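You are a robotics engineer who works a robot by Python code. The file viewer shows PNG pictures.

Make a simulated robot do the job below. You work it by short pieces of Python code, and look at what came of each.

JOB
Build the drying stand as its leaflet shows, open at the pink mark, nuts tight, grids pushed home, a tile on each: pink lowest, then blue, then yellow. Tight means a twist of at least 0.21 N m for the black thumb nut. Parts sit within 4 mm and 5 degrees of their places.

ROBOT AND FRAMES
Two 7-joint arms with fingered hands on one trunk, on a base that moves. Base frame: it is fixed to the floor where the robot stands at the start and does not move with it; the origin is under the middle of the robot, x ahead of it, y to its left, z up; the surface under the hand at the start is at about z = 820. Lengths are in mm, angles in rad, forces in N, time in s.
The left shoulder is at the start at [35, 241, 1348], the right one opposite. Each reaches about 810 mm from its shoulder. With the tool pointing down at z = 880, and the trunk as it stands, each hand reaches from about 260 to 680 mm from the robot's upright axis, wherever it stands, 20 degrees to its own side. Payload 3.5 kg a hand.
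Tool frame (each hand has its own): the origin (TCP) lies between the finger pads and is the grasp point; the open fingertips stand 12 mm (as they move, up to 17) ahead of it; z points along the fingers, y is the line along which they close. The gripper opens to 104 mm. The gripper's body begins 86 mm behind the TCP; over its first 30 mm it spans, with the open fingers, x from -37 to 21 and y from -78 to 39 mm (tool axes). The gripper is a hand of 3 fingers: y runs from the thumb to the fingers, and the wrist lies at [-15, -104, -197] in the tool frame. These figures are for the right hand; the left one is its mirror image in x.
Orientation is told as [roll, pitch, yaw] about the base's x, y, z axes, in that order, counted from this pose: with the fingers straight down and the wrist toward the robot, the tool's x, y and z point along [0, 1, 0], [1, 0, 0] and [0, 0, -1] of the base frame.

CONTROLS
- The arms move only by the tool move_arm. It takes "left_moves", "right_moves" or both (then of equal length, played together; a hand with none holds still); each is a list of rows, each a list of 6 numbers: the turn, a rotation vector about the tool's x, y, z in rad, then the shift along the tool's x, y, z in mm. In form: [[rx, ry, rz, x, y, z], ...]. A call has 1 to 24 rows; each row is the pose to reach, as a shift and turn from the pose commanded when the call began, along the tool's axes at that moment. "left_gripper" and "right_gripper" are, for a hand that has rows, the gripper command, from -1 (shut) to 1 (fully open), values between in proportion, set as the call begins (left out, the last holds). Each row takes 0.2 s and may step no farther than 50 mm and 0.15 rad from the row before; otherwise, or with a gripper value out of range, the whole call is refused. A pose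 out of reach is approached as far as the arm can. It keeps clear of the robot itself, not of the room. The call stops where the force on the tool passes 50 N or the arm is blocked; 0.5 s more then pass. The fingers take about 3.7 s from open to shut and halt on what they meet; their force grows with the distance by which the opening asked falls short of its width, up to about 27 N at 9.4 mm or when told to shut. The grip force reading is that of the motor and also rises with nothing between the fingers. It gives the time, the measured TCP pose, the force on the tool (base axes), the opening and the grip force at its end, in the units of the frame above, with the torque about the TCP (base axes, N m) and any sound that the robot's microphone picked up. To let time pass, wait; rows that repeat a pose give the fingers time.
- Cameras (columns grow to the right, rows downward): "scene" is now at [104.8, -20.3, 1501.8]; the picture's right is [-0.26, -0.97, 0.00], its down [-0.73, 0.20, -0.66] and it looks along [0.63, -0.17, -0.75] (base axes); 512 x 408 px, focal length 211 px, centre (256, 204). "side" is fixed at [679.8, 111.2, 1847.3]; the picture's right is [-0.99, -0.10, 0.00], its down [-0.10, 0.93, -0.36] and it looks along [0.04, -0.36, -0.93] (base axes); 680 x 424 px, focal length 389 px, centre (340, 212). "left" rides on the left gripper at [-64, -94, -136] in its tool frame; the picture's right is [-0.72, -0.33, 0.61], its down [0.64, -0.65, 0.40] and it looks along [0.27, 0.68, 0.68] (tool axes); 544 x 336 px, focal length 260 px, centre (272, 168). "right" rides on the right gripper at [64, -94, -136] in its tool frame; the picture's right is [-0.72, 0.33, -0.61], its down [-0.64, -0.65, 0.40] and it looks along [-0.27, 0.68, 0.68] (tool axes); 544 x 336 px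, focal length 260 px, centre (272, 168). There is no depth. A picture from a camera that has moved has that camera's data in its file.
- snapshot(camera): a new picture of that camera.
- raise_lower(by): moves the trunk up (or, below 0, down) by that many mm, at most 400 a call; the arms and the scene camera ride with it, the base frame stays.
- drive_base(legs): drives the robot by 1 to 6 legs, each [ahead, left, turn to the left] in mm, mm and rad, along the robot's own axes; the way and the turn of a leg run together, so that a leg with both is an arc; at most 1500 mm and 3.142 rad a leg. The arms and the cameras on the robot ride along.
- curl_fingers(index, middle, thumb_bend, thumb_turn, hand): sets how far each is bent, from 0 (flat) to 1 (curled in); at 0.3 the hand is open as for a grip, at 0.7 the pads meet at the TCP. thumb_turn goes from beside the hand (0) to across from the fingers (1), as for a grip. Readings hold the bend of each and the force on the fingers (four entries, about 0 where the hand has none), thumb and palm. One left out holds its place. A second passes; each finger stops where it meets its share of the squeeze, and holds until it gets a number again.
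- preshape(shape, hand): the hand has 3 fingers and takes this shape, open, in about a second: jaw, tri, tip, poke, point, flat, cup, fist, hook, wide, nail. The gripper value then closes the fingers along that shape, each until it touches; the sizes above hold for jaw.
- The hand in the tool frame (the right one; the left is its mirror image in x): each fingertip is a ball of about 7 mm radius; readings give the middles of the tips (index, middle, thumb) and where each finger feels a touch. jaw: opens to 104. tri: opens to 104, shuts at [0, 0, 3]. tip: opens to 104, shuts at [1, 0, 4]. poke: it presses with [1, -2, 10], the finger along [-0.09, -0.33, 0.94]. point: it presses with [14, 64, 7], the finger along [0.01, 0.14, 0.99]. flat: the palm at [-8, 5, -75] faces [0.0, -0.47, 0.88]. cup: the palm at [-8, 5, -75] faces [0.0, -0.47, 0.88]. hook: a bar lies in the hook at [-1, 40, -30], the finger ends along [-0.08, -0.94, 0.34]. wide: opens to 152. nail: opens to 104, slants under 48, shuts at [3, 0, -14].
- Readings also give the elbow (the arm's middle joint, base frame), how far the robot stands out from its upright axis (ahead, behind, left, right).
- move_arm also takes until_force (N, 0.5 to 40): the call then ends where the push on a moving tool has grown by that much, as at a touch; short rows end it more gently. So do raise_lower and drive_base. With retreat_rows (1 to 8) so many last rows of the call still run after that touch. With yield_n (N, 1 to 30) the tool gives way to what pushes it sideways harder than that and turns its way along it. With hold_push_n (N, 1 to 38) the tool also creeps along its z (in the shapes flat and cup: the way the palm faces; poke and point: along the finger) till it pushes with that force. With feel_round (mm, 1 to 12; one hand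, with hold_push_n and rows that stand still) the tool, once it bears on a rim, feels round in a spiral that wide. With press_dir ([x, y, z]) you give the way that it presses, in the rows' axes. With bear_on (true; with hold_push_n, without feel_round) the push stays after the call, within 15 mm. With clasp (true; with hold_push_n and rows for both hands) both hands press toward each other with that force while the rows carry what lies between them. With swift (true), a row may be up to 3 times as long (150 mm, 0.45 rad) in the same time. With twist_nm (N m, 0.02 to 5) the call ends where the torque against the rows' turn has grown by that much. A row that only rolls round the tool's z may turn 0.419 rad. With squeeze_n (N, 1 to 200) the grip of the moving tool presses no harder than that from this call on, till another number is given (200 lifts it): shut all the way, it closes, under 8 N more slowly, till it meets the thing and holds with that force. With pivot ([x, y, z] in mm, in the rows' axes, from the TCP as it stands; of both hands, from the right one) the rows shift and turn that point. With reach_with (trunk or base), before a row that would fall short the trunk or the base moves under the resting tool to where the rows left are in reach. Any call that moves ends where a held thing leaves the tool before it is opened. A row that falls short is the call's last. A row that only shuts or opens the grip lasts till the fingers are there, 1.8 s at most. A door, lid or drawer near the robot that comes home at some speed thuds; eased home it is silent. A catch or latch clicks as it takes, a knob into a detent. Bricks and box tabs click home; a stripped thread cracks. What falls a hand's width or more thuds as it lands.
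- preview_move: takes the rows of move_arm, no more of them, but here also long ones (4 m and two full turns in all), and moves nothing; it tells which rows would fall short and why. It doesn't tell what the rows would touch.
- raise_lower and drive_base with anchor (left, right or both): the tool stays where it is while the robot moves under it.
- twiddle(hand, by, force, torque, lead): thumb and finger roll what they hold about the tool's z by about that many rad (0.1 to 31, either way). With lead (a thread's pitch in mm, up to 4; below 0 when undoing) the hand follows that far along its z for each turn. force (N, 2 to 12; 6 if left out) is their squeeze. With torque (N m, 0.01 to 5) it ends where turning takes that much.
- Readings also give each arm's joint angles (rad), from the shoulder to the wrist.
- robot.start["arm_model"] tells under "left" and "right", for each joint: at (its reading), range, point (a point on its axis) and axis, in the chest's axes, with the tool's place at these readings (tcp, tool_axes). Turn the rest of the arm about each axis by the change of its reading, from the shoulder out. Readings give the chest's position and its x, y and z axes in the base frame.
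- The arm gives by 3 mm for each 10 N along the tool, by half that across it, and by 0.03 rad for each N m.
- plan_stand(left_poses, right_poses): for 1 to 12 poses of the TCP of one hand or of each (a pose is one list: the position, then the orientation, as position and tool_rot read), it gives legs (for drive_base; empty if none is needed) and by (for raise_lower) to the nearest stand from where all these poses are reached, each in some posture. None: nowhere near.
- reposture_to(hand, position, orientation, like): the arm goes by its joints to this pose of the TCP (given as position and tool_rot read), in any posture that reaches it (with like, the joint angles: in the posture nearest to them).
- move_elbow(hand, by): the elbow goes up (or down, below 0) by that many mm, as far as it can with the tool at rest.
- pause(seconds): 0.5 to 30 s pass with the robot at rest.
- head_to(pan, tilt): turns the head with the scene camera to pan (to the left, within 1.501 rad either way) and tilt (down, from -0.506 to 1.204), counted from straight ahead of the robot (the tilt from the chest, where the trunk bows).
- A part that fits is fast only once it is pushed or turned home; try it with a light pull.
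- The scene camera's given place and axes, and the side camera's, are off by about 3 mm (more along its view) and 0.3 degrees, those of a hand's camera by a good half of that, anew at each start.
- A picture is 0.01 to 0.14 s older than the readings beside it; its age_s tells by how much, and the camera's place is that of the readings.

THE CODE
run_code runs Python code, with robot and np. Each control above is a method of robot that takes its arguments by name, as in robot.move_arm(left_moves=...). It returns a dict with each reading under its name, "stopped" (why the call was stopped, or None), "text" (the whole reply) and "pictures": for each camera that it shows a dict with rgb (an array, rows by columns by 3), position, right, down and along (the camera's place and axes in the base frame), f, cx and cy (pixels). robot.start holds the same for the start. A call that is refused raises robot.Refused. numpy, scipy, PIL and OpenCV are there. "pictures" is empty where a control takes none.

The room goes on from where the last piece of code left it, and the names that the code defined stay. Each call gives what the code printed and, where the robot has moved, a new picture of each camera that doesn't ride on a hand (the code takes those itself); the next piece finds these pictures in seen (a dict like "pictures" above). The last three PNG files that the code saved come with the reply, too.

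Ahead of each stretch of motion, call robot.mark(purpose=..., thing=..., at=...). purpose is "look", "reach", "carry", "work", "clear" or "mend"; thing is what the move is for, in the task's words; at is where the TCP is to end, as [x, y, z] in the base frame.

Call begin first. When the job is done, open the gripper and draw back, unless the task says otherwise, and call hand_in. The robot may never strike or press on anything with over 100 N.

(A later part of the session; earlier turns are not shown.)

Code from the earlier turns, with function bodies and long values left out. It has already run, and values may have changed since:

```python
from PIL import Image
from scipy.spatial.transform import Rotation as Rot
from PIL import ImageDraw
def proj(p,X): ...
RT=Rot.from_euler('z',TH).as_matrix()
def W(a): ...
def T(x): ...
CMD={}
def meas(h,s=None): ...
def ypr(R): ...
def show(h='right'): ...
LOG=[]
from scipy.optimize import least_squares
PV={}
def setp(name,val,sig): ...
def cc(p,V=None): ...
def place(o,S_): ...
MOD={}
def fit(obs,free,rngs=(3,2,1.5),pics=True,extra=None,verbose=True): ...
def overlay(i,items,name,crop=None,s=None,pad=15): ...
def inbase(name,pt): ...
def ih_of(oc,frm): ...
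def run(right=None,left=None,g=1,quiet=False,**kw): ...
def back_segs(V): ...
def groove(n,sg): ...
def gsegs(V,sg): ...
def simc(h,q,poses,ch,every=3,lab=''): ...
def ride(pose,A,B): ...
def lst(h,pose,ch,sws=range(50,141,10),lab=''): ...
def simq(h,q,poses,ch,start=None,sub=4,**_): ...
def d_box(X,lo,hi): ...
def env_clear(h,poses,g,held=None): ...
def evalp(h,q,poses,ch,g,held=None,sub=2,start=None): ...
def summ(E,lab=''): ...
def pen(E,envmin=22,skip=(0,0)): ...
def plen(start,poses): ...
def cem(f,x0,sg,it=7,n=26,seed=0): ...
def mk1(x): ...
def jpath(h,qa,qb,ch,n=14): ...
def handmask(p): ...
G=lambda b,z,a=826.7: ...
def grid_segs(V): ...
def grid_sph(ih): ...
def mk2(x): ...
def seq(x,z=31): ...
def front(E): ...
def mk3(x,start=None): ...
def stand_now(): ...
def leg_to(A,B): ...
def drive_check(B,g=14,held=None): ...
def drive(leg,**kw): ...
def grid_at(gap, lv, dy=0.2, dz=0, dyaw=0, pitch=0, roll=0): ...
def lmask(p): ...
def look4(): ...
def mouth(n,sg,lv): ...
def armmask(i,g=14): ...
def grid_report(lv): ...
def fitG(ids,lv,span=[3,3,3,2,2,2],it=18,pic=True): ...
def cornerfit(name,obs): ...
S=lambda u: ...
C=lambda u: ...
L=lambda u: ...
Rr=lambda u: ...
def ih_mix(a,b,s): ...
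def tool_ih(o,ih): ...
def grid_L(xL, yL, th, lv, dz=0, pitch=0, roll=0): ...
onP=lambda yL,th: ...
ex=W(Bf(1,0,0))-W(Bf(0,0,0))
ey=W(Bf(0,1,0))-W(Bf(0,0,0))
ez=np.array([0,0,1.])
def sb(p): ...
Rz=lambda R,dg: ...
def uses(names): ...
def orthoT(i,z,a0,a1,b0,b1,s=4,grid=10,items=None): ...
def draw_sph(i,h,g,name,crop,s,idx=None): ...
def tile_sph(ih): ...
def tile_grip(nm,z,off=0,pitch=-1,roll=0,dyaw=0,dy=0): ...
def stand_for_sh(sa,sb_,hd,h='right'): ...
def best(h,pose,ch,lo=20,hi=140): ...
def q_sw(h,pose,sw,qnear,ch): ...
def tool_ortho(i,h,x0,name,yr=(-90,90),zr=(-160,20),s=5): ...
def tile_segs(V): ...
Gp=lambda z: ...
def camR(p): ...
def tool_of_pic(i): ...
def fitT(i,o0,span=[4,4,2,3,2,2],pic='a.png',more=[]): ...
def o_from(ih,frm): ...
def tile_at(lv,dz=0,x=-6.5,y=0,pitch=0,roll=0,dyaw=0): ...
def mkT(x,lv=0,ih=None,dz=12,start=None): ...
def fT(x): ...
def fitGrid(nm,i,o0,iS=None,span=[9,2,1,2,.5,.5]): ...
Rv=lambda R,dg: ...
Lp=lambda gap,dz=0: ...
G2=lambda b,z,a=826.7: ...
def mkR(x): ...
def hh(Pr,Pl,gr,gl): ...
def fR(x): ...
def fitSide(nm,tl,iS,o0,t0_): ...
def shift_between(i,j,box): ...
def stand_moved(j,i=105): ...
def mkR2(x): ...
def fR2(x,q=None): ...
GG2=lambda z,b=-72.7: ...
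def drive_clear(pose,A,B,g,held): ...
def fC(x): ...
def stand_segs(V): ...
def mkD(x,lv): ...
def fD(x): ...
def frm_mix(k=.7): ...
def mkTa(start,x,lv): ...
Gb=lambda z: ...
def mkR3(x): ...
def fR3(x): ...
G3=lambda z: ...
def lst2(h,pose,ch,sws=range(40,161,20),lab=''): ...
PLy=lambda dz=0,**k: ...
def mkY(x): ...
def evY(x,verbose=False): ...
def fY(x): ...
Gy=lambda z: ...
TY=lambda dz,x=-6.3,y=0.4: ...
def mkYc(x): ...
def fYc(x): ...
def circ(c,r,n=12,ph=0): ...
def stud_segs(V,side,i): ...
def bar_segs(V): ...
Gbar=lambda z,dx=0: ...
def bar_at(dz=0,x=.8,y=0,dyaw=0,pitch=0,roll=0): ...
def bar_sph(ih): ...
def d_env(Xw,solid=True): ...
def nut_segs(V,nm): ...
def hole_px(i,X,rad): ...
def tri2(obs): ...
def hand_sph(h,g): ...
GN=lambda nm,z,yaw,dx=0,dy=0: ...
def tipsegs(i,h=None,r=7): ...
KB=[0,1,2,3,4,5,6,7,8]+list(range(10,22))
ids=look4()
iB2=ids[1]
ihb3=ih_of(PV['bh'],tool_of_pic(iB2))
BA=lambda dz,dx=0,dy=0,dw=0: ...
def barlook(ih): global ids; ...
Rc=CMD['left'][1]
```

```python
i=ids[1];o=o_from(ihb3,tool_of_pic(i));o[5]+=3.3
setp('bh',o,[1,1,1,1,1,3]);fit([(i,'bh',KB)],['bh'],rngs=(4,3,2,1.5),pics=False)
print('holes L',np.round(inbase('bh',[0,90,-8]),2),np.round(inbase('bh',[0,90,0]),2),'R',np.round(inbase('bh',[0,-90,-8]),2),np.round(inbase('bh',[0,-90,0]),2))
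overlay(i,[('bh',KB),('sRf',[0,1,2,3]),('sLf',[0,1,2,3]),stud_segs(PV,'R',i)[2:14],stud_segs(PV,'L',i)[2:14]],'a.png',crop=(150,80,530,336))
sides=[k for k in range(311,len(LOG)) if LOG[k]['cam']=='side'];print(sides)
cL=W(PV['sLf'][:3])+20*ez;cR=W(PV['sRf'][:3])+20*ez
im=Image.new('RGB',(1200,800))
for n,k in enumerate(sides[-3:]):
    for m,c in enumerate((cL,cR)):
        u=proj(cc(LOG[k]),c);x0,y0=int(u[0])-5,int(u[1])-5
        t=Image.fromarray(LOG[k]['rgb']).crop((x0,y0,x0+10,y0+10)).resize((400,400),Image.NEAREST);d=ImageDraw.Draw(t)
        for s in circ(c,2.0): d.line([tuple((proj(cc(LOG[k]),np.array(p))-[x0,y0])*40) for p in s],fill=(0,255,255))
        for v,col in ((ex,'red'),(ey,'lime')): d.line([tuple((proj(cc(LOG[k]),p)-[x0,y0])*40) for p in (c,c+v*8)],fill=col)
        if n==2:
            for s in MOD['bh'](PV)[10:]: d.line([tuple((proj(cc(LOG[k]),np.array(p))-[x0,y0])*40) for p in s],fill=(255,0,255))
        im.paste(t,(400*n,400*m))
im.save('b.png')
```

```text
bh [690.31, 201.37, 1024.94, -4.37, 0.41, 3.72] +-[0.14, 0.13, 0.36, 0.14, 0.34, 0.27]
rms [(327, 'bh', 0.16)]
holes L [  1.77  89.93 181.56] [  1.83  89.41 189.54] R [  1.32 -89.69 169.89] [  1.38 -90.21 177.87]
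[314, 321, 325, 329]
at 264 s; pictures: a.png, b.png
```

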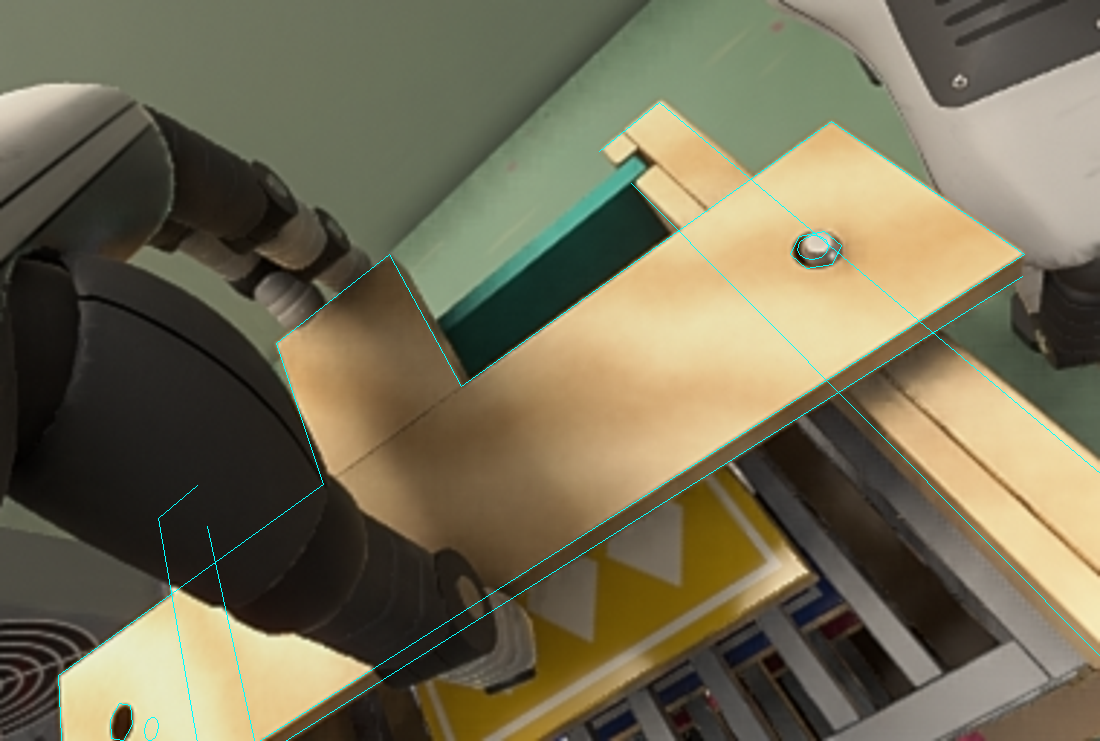

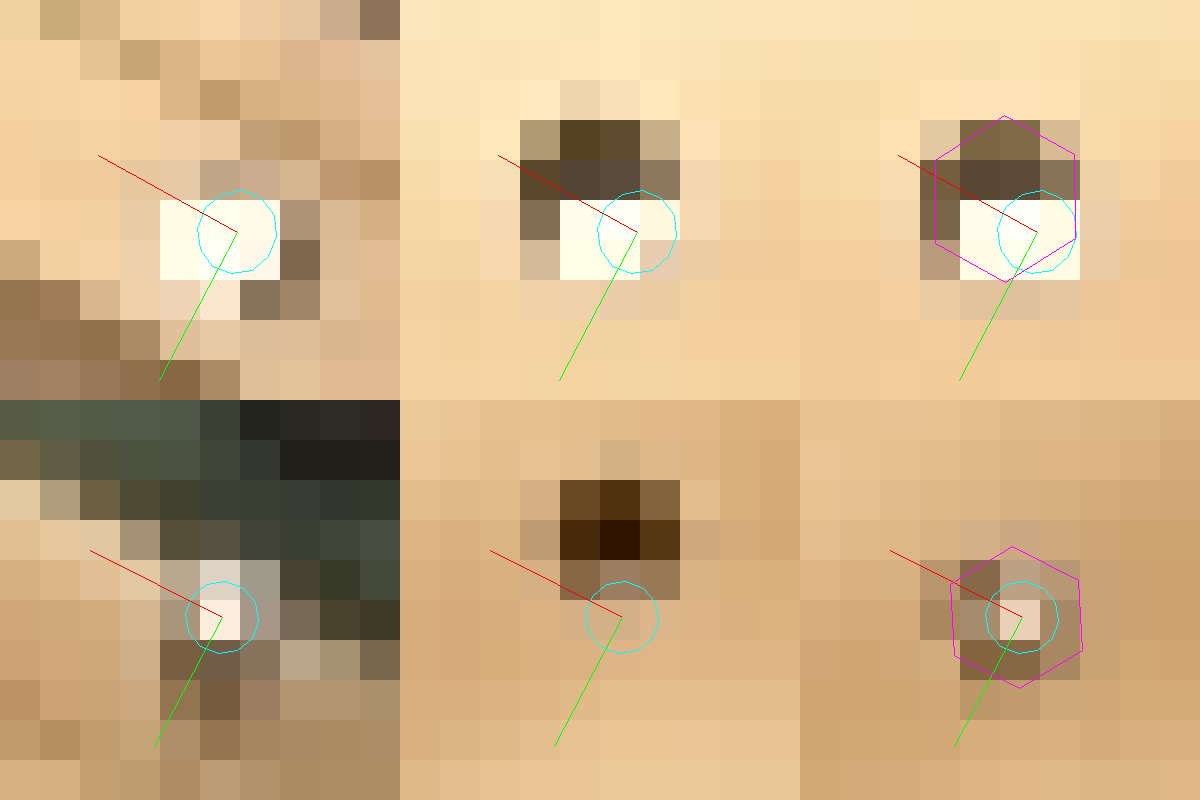

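```python
p0,Rc=CMD['left'];piv=place(PV['bh'],[[0,-90,-4]])[0]
def tipd(dx,dy,a,dz=0):
    Q=Rot.from_rotvec(-ex*np.radians(a)).as_matrix();return (piv+Q@(p0-piv)+ex*dx+ey*dy+ez*dz,Q@Rc)
ihb4=ih_of(PV['bh'],tool_of_pic(ids[1]))
m0=sb(meas('left')[0])
r=run(left=[tipd(-.5,.7,0),tipd(-1,1.4,0),tipd(-1,1.5,.5),tipd(-1,1.5,1.0),tipd(-1,1.5,1.6)],until_force=3,g=0)
print(sb(meas('left')[0])-m0)
ihn=barlook(ihb4)
```

```text
left t=264.9 tab [ 712.5  200.2 1023.8] ypr [-4.2 -0.7 -2.5] F [ 0.7 -0.8 -0.3] M [ 0.   -0.01 -0.02] gap 89.2 grip 9.7 ff [1.3, 4.0, 0.0, 0.0, 5.5, 0.1]
   q [0.864, -0.01, -0.981, 1.421, 0.429, -1.274, 0.48] swivel 40 d 477 clear 166 chest z 1348.2 stopped None
[-0.909  1.744 -3.19 ]
holes L [ -1.22  90.76 171.98] R [ -0.17 -89.24 171.85] stub [ 64.3    1.14 171.6 ]
ih [  0.94  -22.241   2.477] [-0.014 -1.86  -0.249]
at 265 s; pictures: scene, side, a.png, b.png, c.png
```

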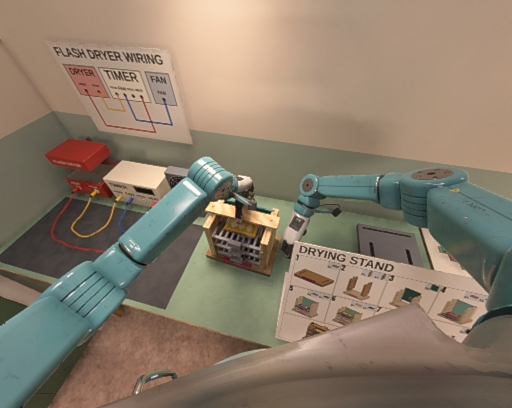

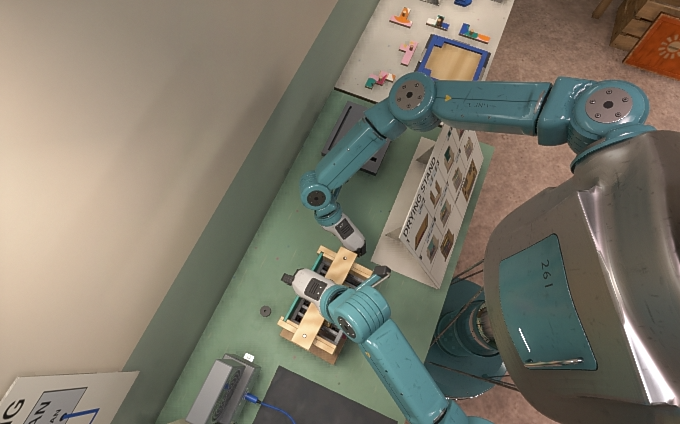

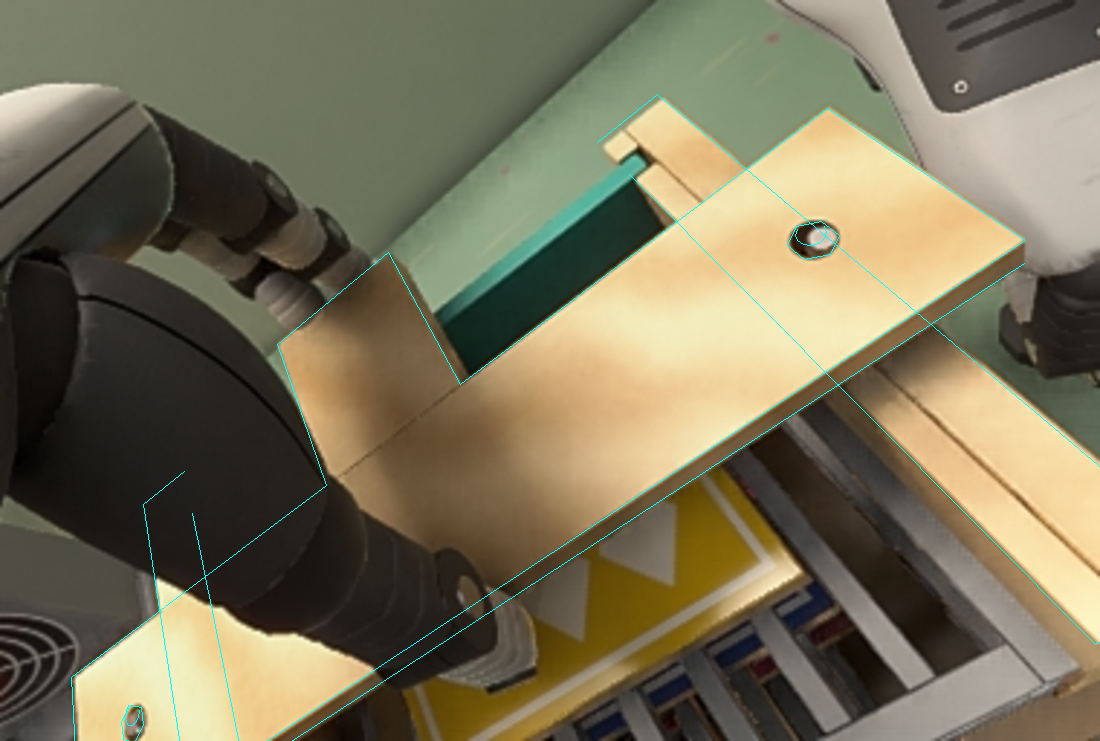

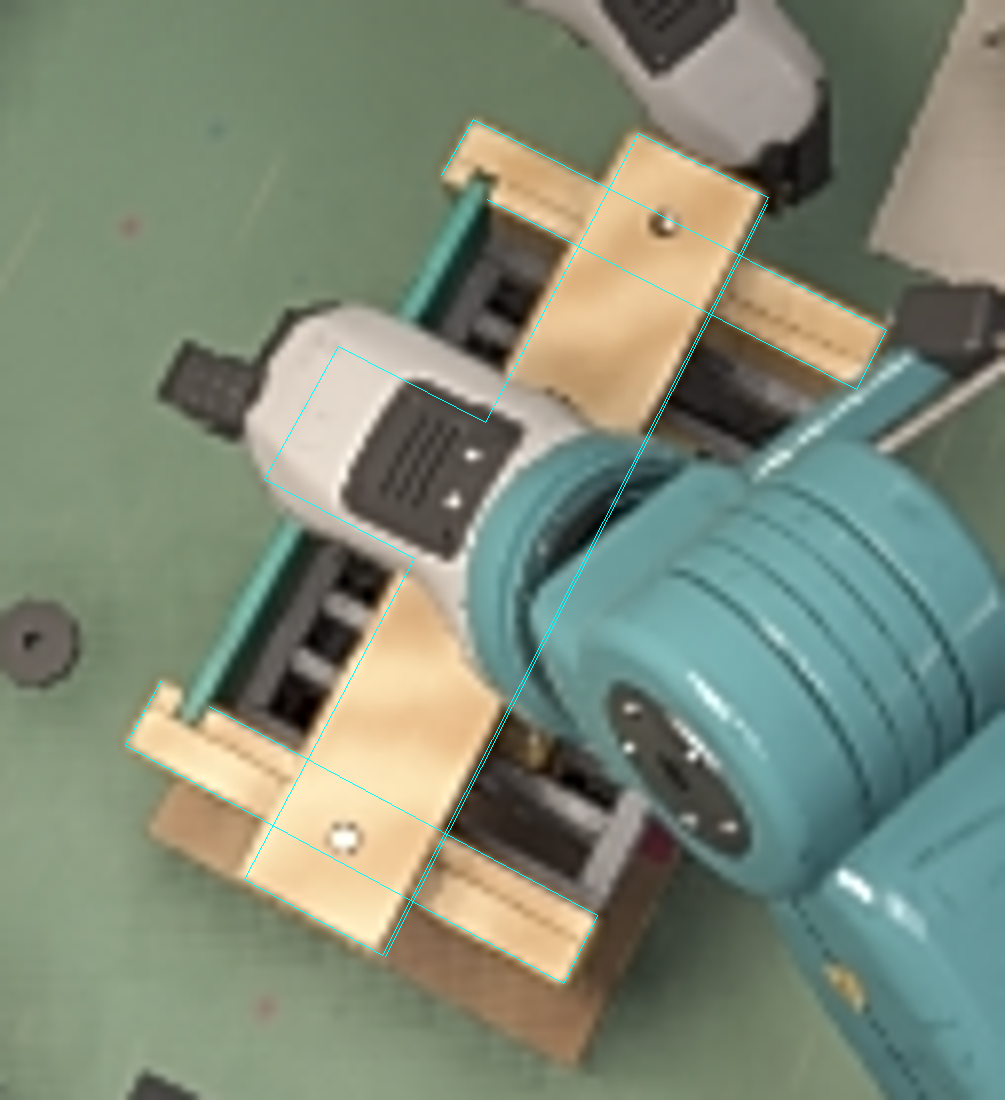

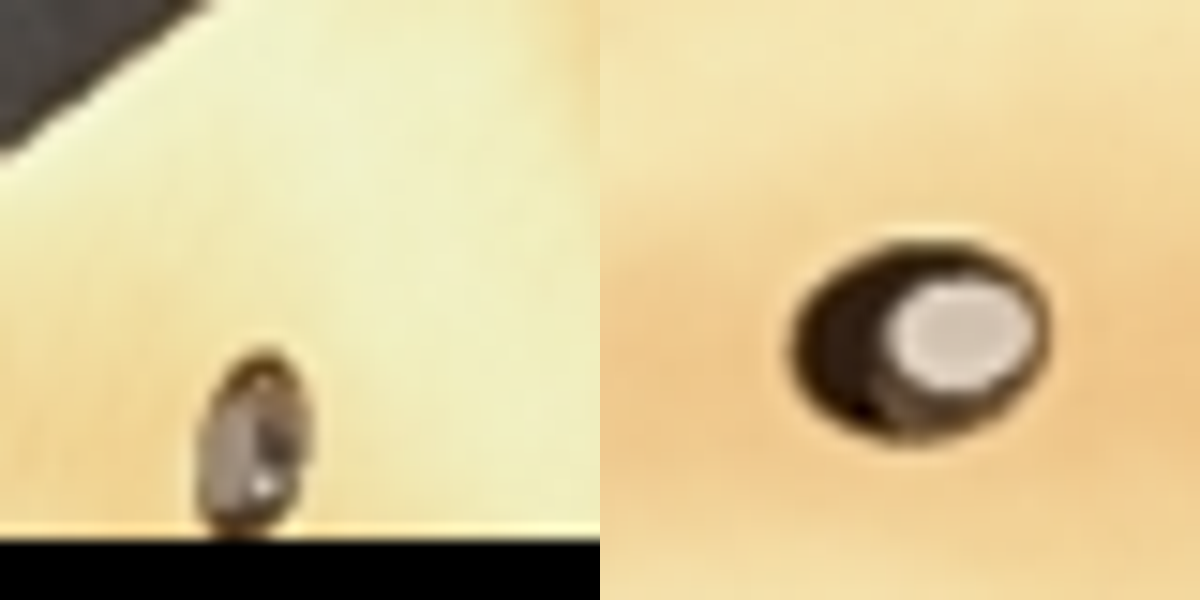

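```python
ihb5=ihn;p0,Rc=CMD['left']
r=run(left=[(p0-ey*.6*min(1,d/3)-ez*d,Rc) for d in (2,5,8,10,11.5,12.7)],until_force=3,g=0)
print(r['left_fingertips'],r.get('left_touch'))
ihn=barlook(ihb5)
```

```text
extra {'stopped in row 6 (left hand)': "the force on the tool changed by as much as was asked; the commanded pose now lies on the row's line, as far along as the tool got"}
left t=266.8 tab [ 710.6  200.4 1012.6] ypr [-4.2 -0.6 -2.4] F [ 1.  -0.7  1. ] M [0.01 0.03 0.01] gap 89.1 grip 8.9 ff [1.5, 4.5, 0.1, 0.0, 5.2, 0.0]
   q [0.846, -0.005, -0.988, 1.412, 0.419, -1.253, 0.478] swivel 40 d 479 clear 160 chest z 1348.2 stopped stopped in row 6 (left hand): the force on the tool changed by as much as was asked; the commanded pose now lies on the row's line, as far along as the tool got
[[-6.6, 48.1, 5.4], [9.8, 47.1, 4.1], [-0.5, -49.1, 4.2]] [[-6.5, 42.1, 3.9], [9.8, 42.0, 3.9], [-0.3, -43.2, 4.0]]
holes L [ -0.94  93.   160.46] R [ -0.81 -87.   160.63] stub [ 64.13   3.05 160.07]
ih [  1.016 -22.092   2.237] [ 0.086 -0.166  0.3  ]
at 267 s; pictures: scene, side, a.png, b.png, c.png
```

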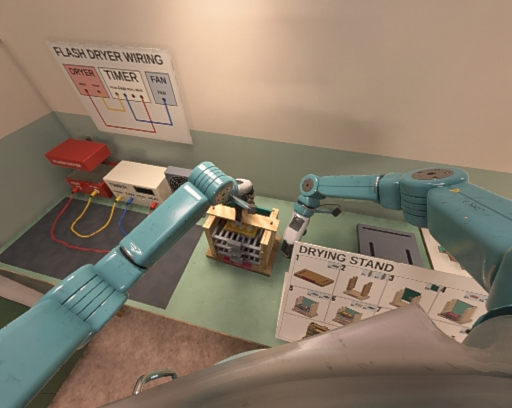

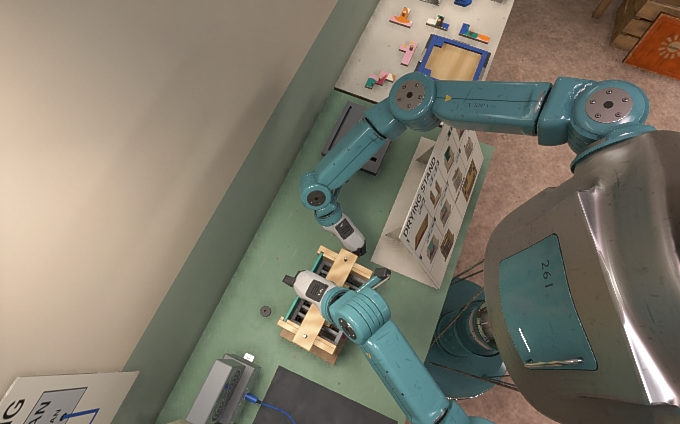

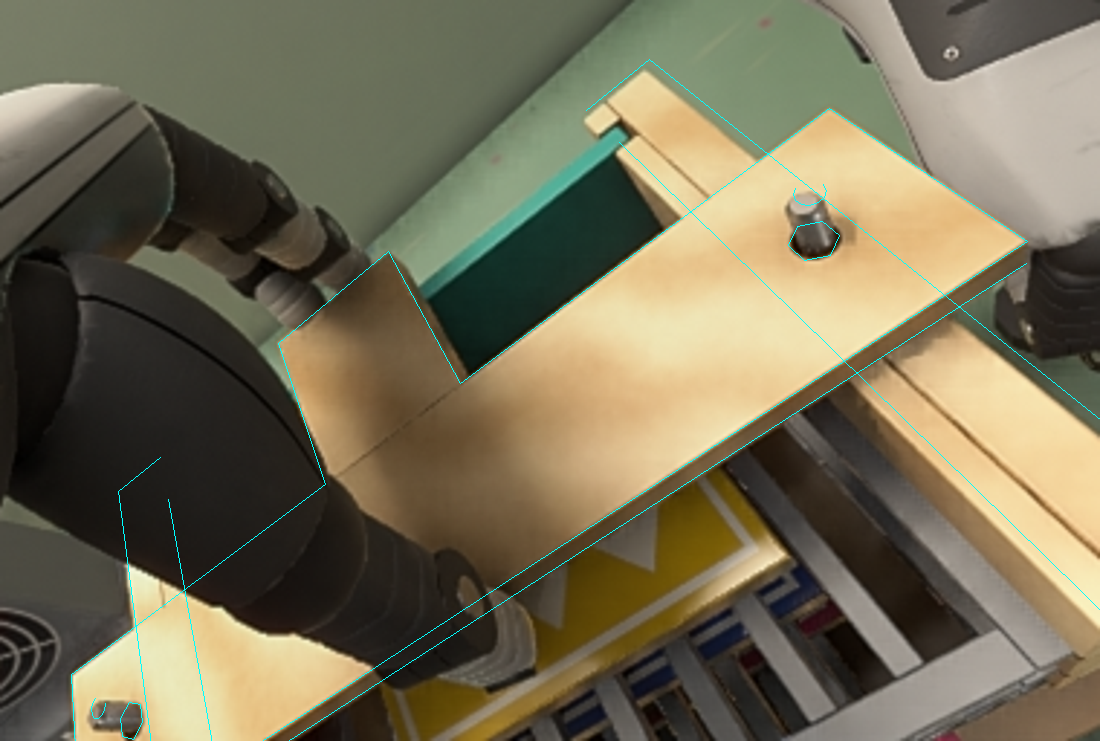

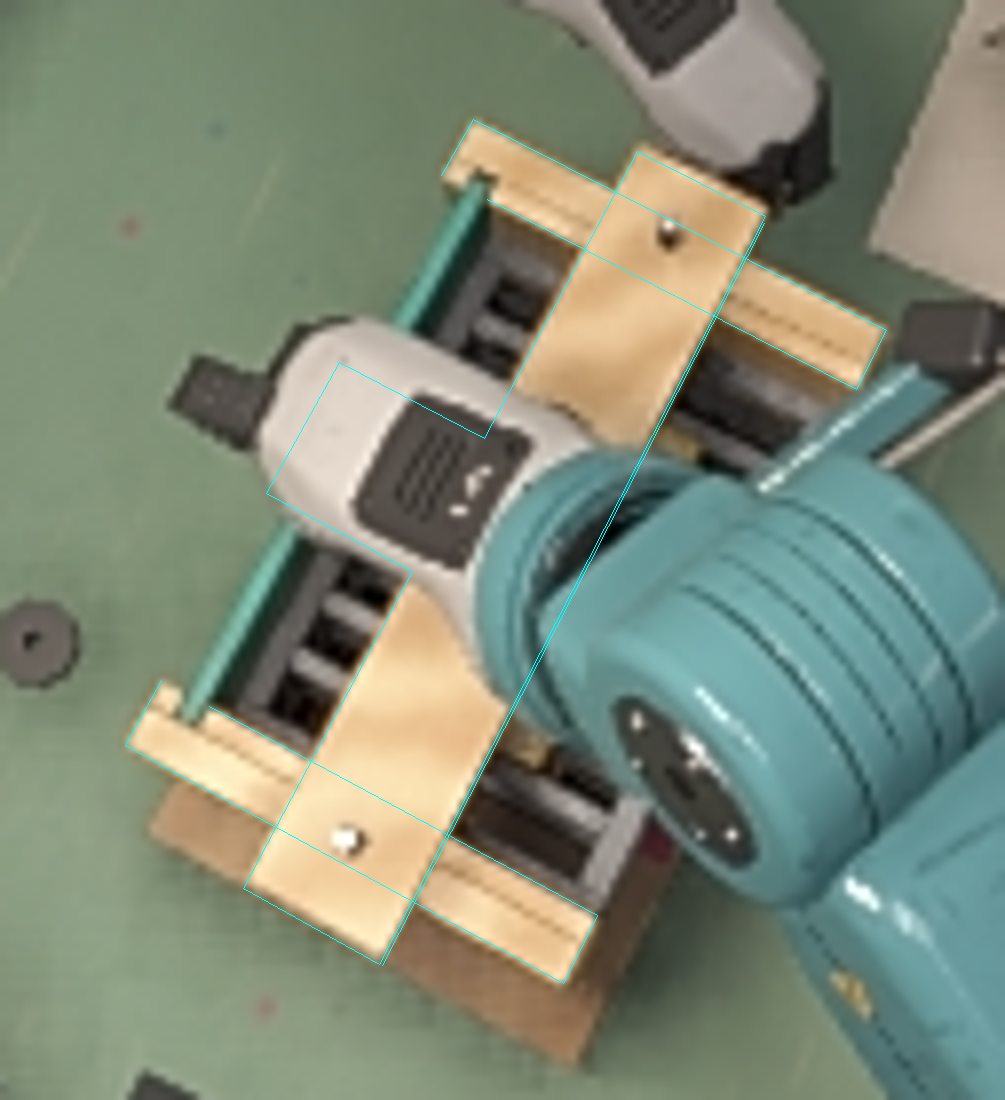

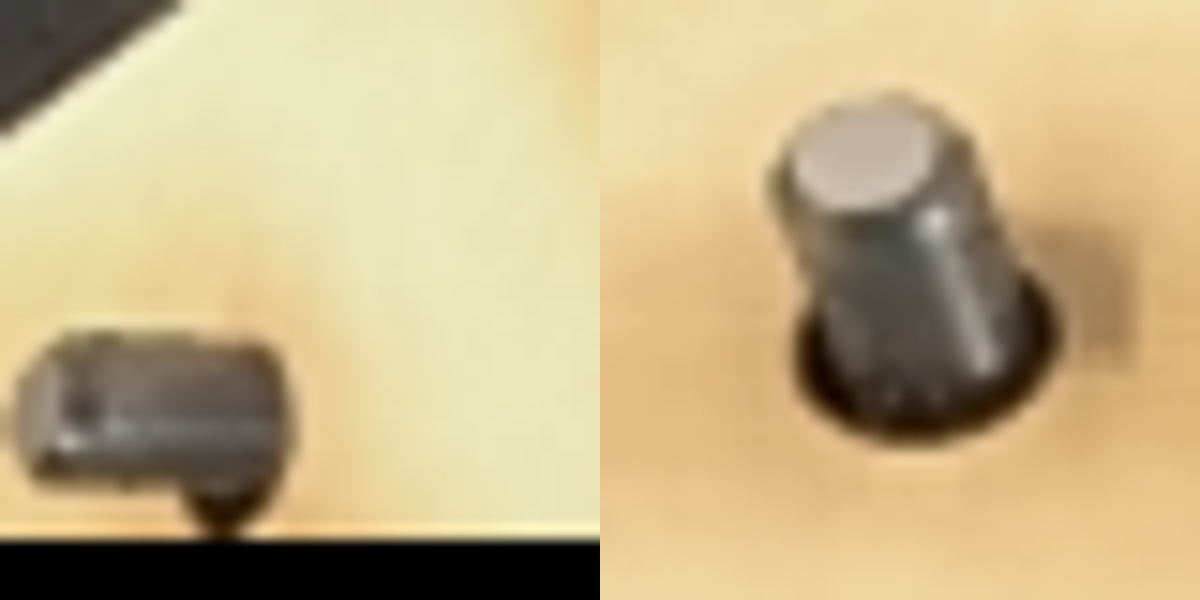

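```python
rs=[k for k in range(305,len(LOG)) if LOG[k]['cam']=='right'];print(rs,[np.round(T(tool_of_pic(k)[0]),1) for k in rs],[np.round(ypr(tool_of_pic(k)[1]),2) for k in rs])
i=rs[-1];print(PV['nR'],PV['nut_d'],PV['nL'])
u=proj(cc(LOG[i]),W(PV['nR'][:3]));print(u)
overlay(i,['nR',tipsegs(i)],'a.png',crop=(int(u[0])-55,int(u[1])-50,int(u[0])+55,int(u[1])+50))
A=np.mean([LOG[k]['rgb'].astype(float) for k in rs[-3:]],0);A=(255*(A/255)**.6).astype(np.uint8)
Image.fromarray(A).crop((int(u[0])-35,int(u[1])-30,int(u[0])+35,int(u[1])+35)).resize((1050,975),Image.BICUBIC).save('b.png')
Image.fromarray(LOG[i]['rgb']).resize((1088,672),Image.BICUBIC).save('c.png')
show('right');print(T(CMD['right'][0]),ypr(CMD['right'][1]))
```

```text
[307, 311, 318, 322, 326, 330, 334] [array([697.2,  41.1, 871.9]), array([697.2,  41.1, 871.9]), array([697.4,  41.1, 871.7]), array([697.4,  41.1, 871.6]), array([697.3,  41.2, 871.6]), array([697.4,  41.3, 871.6]), array([697.3,  41.1, 871.5])] [array([154.89,  -0.43,  -0.01]), array([154.89,  -0.43,  -0.01]), array([154.85,  -0.4 ,  -0.01]), array([154.85,  -0.41,  -0.01]), array([154.85,  -0.42,  -0.01]), array([154.85,  -0.42,  -0.01]), array([154.85,  -0.42,  -0.01])]
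[696.535  40.582 835.   ] [14. 14.] [831.881 273.267 835.   ]
[233.793 230.379]
right t=266.8 tab [697.6  40.7 869.6] ypr [154.8  -0.4   0. ] F [ 0.4 -0.5  0.8] M [0.   0.   0.03] gap 41.2 grip 0.0 ff [0.0, 0.0, 0.0, 0.1, 0.0, 0.0]
   q [1.133, 0.611, -1.745, 1.054, 2.133, -1.18, -2.019] swivel 102 d 530 clear 78 chest z 1348.2 stopped stopped in row 6 (left hand): the force on the tool changed by as much as was asked; the commanded pose now lies on the row's line, as far along as the tool got
[696.637  40.704 868.836] [154.97   -0.495   0.009]
at 267 s; pictures: a.png, b.png, c.png
```

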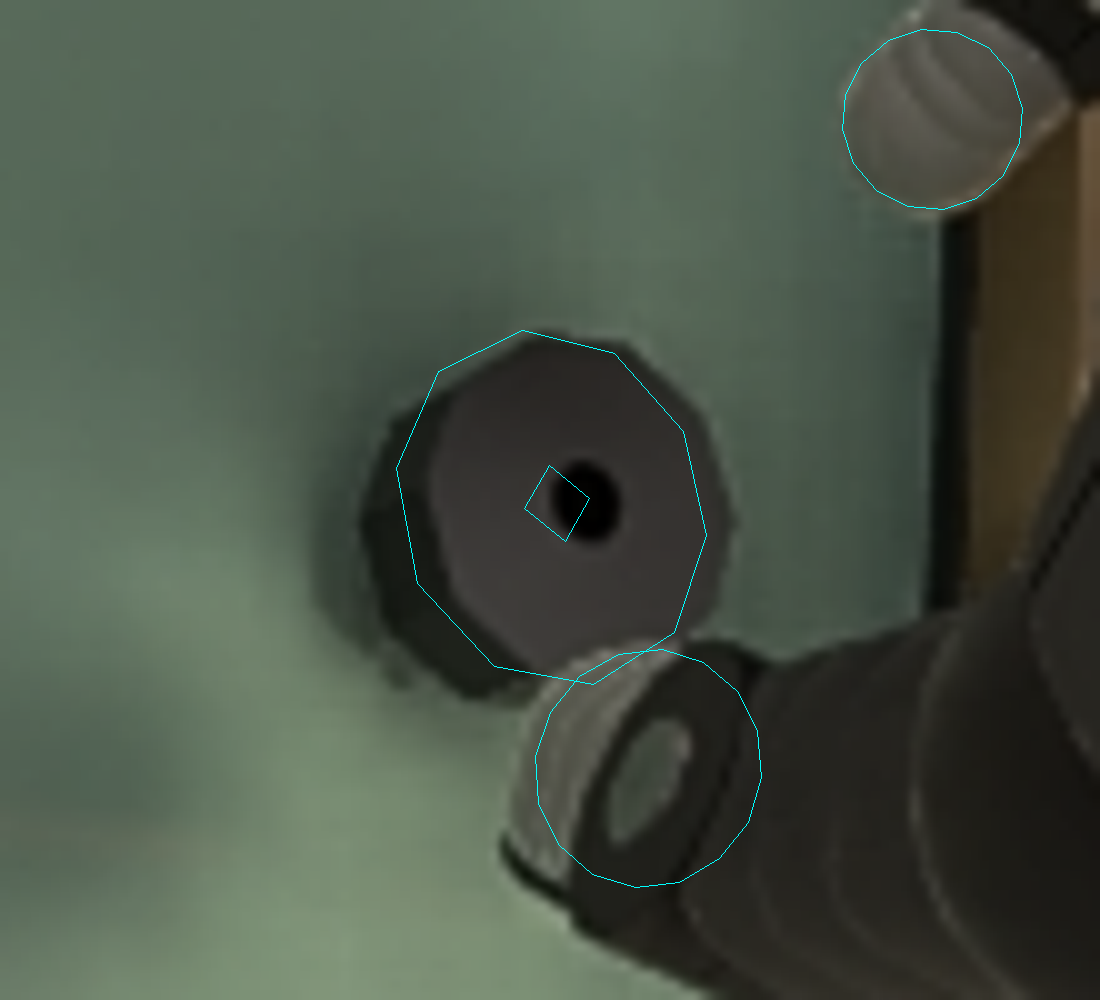

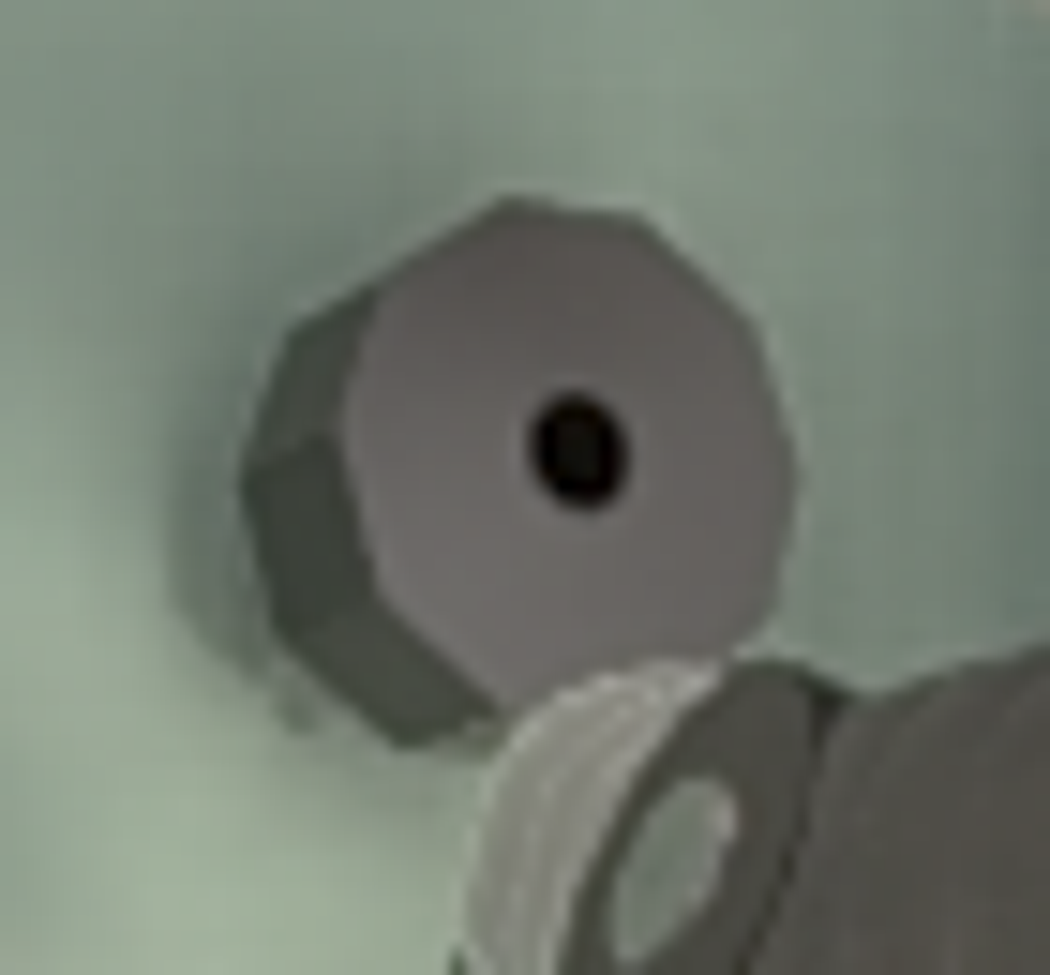

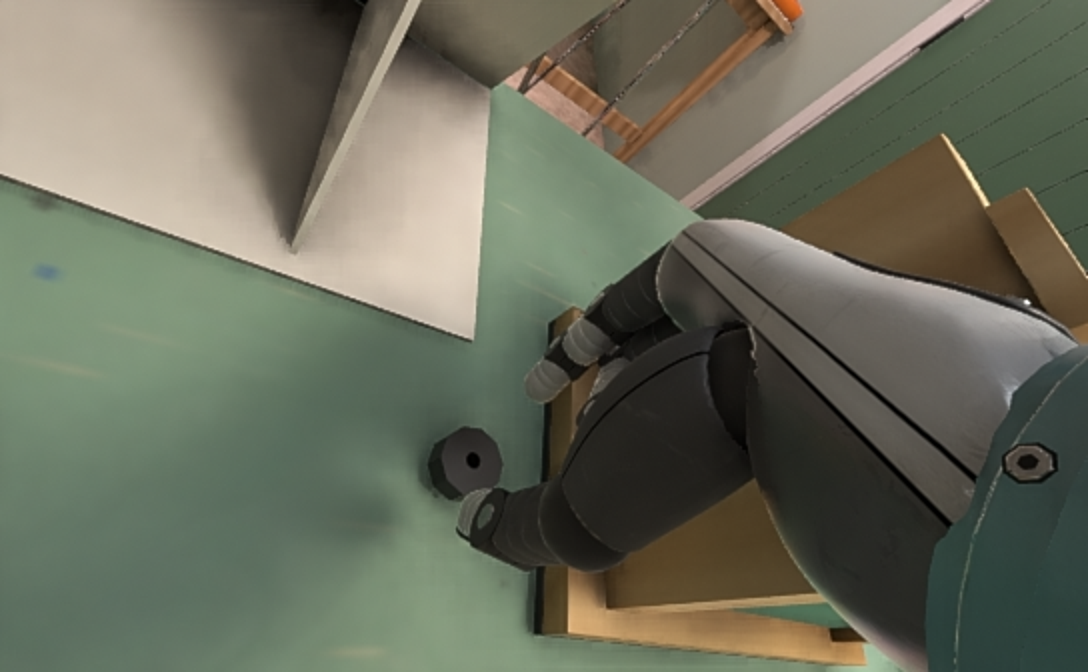

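```python
def nut_loc(V):
    r_,H_,rh=V['nutd'];a=np.radians(np.arange(11)*36+18);C=np.c_[r_*np.cos(a),r_*np.sin(a),0*a];D=C-[0,0,H_]
    return [[C[k],C[k+1]] for k in range(10)]+[[D[k],D[k+1]] for k in range(10)]+circ([0,0,0],rh,5)
setp('nutd',[14,14,3.2],[1,2,.4])
for nm in ('NR','NL','NH'): MOD[nm]=(lambda nm:lambda V:place(V[nm],nut_loc(V)))(nm)
top=np.array([(500,720),(380,595),(340,430),(378,280),(510,195),(635,215),(750,320),(800,470),(775,615)])/15+[198,200];bot=np.array([(395,745),(275,630),(240,485),(285,335)])/15+[198,200]
q=cc(LOG[i])
def f(x):
    a=np.radians(x[2]-np.arange(9)*36+18);C=np.c_[x[0]+x[3]*np.cos(a),x[1]+x[3]*np.sin(a),820+x[4]+0*a];D=C[:4]-[0,0,x[4]]
    return np.r_[(proj(q,C@RT.T)-top).ravel(),(proj(q,D@RT.T)-bot).ravel()]
s=min([least_squares(f,[696,43,y0,14,14]) for y0 in range(0,360,60)],key=lambda s:s.cost);print(s.x,np.round(s.fun,1))
print('flat normals at',s.x[2]%36+np.arange(10)*36)
```

```text
[694.528  45.103 -30.674  14.346  11.282] [ 0.6 -0.9  0.3  0.1 -0.2 -0.2  0.4 -0.4 -0.6  0.1  0.3  0.   0.  -0.  -0.1  0.2 -0.7  0.5  0.4  0.3  0.3  0.9 -0.3 -0.3 -0.1 -0.3]
flat normals at [  5.326  41.326  77.326 113.326 149.326 185.326 221.326 257.326 293.326 329.326]
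at 267 s; pictures: none, as the robot has not moved
```

```python
cands=[]
for nm in ('nR','nL'):
    X=W(PV[nm][:3])
    for k,p in enumerate(LOG):
        if p['cam']=='side': continue
        q=cc(p);v=X-q['position'];d=v@q['along']
        if d<50: continue
        u=proj(q,X);H_,W_=p['rgb'].shape[:2]
        if 12<u[0]<W_-12 and 12<u[1]<H_-12:
            c=p['rgb'][int(u[1])-1:int(u[1])+2,int(u[0])-1:int(u[0])+2].mean((0,1));rr=int(30*q['f']/d)
            ring=[p['rgb'][int(np.clip(u[1]+rr*np.sin(a),0,H_-1)),int(np.clip(u[0]+rr*np.cos(a),0,W_-1))].astype(int) for a in np.arange(8)*np.pi/4]
            ng=sum(c_[1]>c_[0]+4 for c_ in ring)
            if ng>=6 and c.max()<125: cands.append((nm,k,p['cam'],round(np.linalg.norm(v)),round(np.degrees(np.arcsin(-v[2]/np.linalg.norm(v)))),u,d))
print([c[:5] for c in cands])
sel=sorted(cands,key=lambda c:c[6]/np.cos(np.radians(c[4]))**2)[:12]
im=Image.new('RGB',(1200,900))
for n,c in enumerate(sel):
    p=LOG[c[1]];rr=int(32*p['f']/c[6]);u=c[5];A=(255*(p['rgb']/255)**.6).astype(np.uint8)
    t=Image.fromarray(A).crop((int(u[0])-rr,int(u[1])-rr,int(u[0])+rr,int(u[1])+rr)).resize((300,300),Image.BICUBIC);ImageDraw.Draw(t).text((3,3),str(c[:5]));im.paste(t,(300*(n%4),300*(n//4)))
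im.save('a.png')
overlay(i,['base'],'b.png',crop=(200,130,460,336))
```

```text
[('nR', 2, 'left', 561, 48), ('nR', 10, 'right', 593, 50), ('nR', 12, 'scene', 754, 62), ('nR', 16, 'right', 369, 77), ('nR', 18, 'scene', 754, 62), ('nR', 22, 'scene', 754, 62), ('nR', 25, 'scene', 754, 62), ('nR', 28, 'scene', 754, 62), ('nR', 31, 'scene', 754, 62), ('nR', 34, 'scene', 754, 62), ('nR', 39, 'scene', 754, 62), ('nR', 44, 'scene', 754, 62), ('nR', 48, 'scene', 754, 62), ('nR', 52, 'scene', 754, 62), ('nR', 55, 'scene', 754, 62), ('nR', 57, 'scene', 754, 62), ('nR', 60, 'scene', 754, 62), ('nR', 65, 'scene', 754, 62), ('nR', 69, 'scene', 754, 62), ('nR', 73, 'scene', 754, 62), ('nR', 77, 'scene', 755, 62), ('nR', 81, 'scene', 755, 62), ('nR', 87, 'scene', 754, 62), ('nR', 92, 'scene', 876, 49), ('nR', 96, 'scene', 875, 49), ('nR', 100, 'scene', 875, 49), ('nR', 104, 'scene', 875, 49), ('nR', 108, 'scene', 875, 49), ('nR', 112, 'scene', 875, 49), ('nR', 116, 'scene', 875, 49), ('nR', 120, 'scene', 875, 49), ('nR', 124, 'scene', 876, 49), ('nR', 128, 'scene', 875, 49), ('nR', 132, 'scene', 751, 62), ('nR', 136, 'scene', 751, 62), ('nR', 140, 'scene', 751, 62), ('nR', 144, 'scene', 751, 62), ('nR', 148, 'scene', 751, 62), ('nR', 152, 'scene', 751, 62), ('nR', 157, 'scene', 751, 62), ('nR', 161, 'scene', 751, 62), ('nR', 165, 'scene', 751, 62), ('nR', 169, 'scene', 751, 62), ('nR', 173, 'scene', 751, 62), ('nR', 177, 'scene', 752, 62), ('nR', 181, 'scene', 752, 62), ('nR', 185, 'scene', 751, 62), ('nR', 189, 'scene', 752, 62), ('nR', 193, 'scene', 752, 62), ('nR', 197, 'scene', 875, 50), ('nR', 201, 'scene', 876, 50), ('nR', 205, 'scene', 875, 50), ('nR', 209, 'scene', 875, 50), ('nR', 213, 'scene', 875, 50), ('nR', 217, 'scene', 875, 50), ('nR', 221, 'scene', 876, 50), ('nR', 225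, 'scene', 752, 62), ('nR', 229, 'scene', 752, 62), ('nR', 233, 'scene', 752, 62), ('nR', 237, 'scene', 752, 62), ('nR', 241, 'scene', 752, 62), ('nR', 246, 'scene', 752, 62), ('nR', 253, 'scene', 753, 62), ('nR', 257, 'scene', 753, 62), ('nR', 261, 'scene', 877, 49), ('nR', 265, 'scene', 877, 49), ('nR', 269, 'scene', 877, 49), ('nR', 273, 'scene', 876, 49), ('nR', 281, 'scene', 749, 63), ('nR', 285, 'scene', 749, 63), ('nR', 289, 'scene', 749, 63), ('nR', 293, 'scene', 749, 63), ('nR', 297, 'scene', 749, 63), ('nR', 301, 'scene', 749, 63), ('nR', 303, 'right', 385, 71), ('nR', 307, 'right', 212, 56), ('nR', 311, 'right', 212, 56), ('nR', 318, 'right', 211, 56), ('nR', 322, 'right', 211, 56), ('nR', 326, 'right', 211, 56), ('nR', 330, 'right', 211, 56), ('nR', 334, 'right', 211, 56), ('nL', 0, 'scene', 1021, 41), ('nL', 2, 'left', 670, 38), ('nL', 7, 'scene', 1022, 41), ('nL', 9, 'scene', 1021, 41), ('nL', 10, 'right', 771, 36), ('nL', 11, 'left', 593, 30), ('nL', 12, 'scene', 827, 54), ('nL', 14, 'right', 682, 24), ('nL', 15, 'right', 682, 24), ('nL', 17, 'left', 593, 30), ('nL', 18, 'scene', 827, 53), ('nL', 20, 'right', 380, 54), ('nL', 31, 'scene', 827, 53), ('nL', 35, 'right', 786, 21), ('nL', 36, 'right', 784, 21), ('nL', 39, 'scene', 827, 53), ('nL', 41, 'right', 783, 21), ('nL', 44, 'scene', 827, 53), ('nL', 48, 'scene', 827, 53), ('nL', 52, 'scene', 827, 53), ('nL', 55, 'scene', 828, 53), ('nL', 57, 'scene', 827, 53), ('nL', 60, 'scene', 828, 54), ('nL', 63, 'right', 487, 68), ('nL', 65, 'scene', 828, 53), ('nL', 67, 'right', 476, 67), ('nL', 69, 'scene', 828, 54), ('nL', 71, 'right', 454, 66), ('nL', 73, 'scene', 828, 53), ('nL', 77, 'scene', 828, 53), ('nL', 81, 'scene', 829, 54), ('nL', 85, 'right', 493, 22), ('nL', 87, 'scene', 828, 54), ('nL', 89, 'right',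 422, 58), ('nL', 126, 'right', 507, 46), ('nL', 130, 'right', 392, 69), ('nL', 132, 'scene', 820, 54), ('nL', 134, 'right', 235, 41), ('nL', 136, 'scene', 821, 54), ('nL', 138, 'right', 226, 38), ('nL', 140, 'scene', 821, 54), ('nL', 142, 'right', 243, 42), ('nL', 144, 'scene', 820, 54), ('nL', 152, 'scene', 820, 54), ('nL', 157, 'scene', 821, 54), ('nL', 161, 'scene', 821, 54), ('nL', 165, 'scene', 821, 54), ('nL', 169, 'scene', 821, 54), ('nL', 173, 'scene', 821, 54), ('nL', 175, 'right', 442, 57), ('nL', 177, 'scene', 821, 54), ('nL', 179, 'right', 440, 57), ('nL', 181, 'scene', 821, 54), ('nL', 183, 'right', 521, 18), ('nL', 185, 'scene', 821, 54), ('nL', 187, 'right', 495, 16), ('nL', 189, 'scene', 821, 54), ('nL', 191, 'right', 508, 20), ('nL', 193, 'scene', 821, 54), ('nL', 223, 'right', 323, 28), ('nL', 225, 'scene', 822, 54), ('nL', 227, 'right', 315, 26), ('nL', 229, 'scene', 823, 54), ('nL', 231, 'right', 314, 26), ('nL', 233, 'scene', 823, 54), ('nL', 235, 'right', 314, 26), ('nL', 237, 'scene', 823, 54), ('nL', 241, 'scene', 822, 54), ('nL', 246, 'scene', 822, 54), ('nL', 251, 'right', 525, 16), ('nL', 253, 'scene', 823, 54), ('nL', 255, 'right', 539, 19), ('nL', 257, 'scene', 823, 54), ('nL', 303, 'right', 505, 46)]
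at 267 s; pictures: a.png, b.png
```

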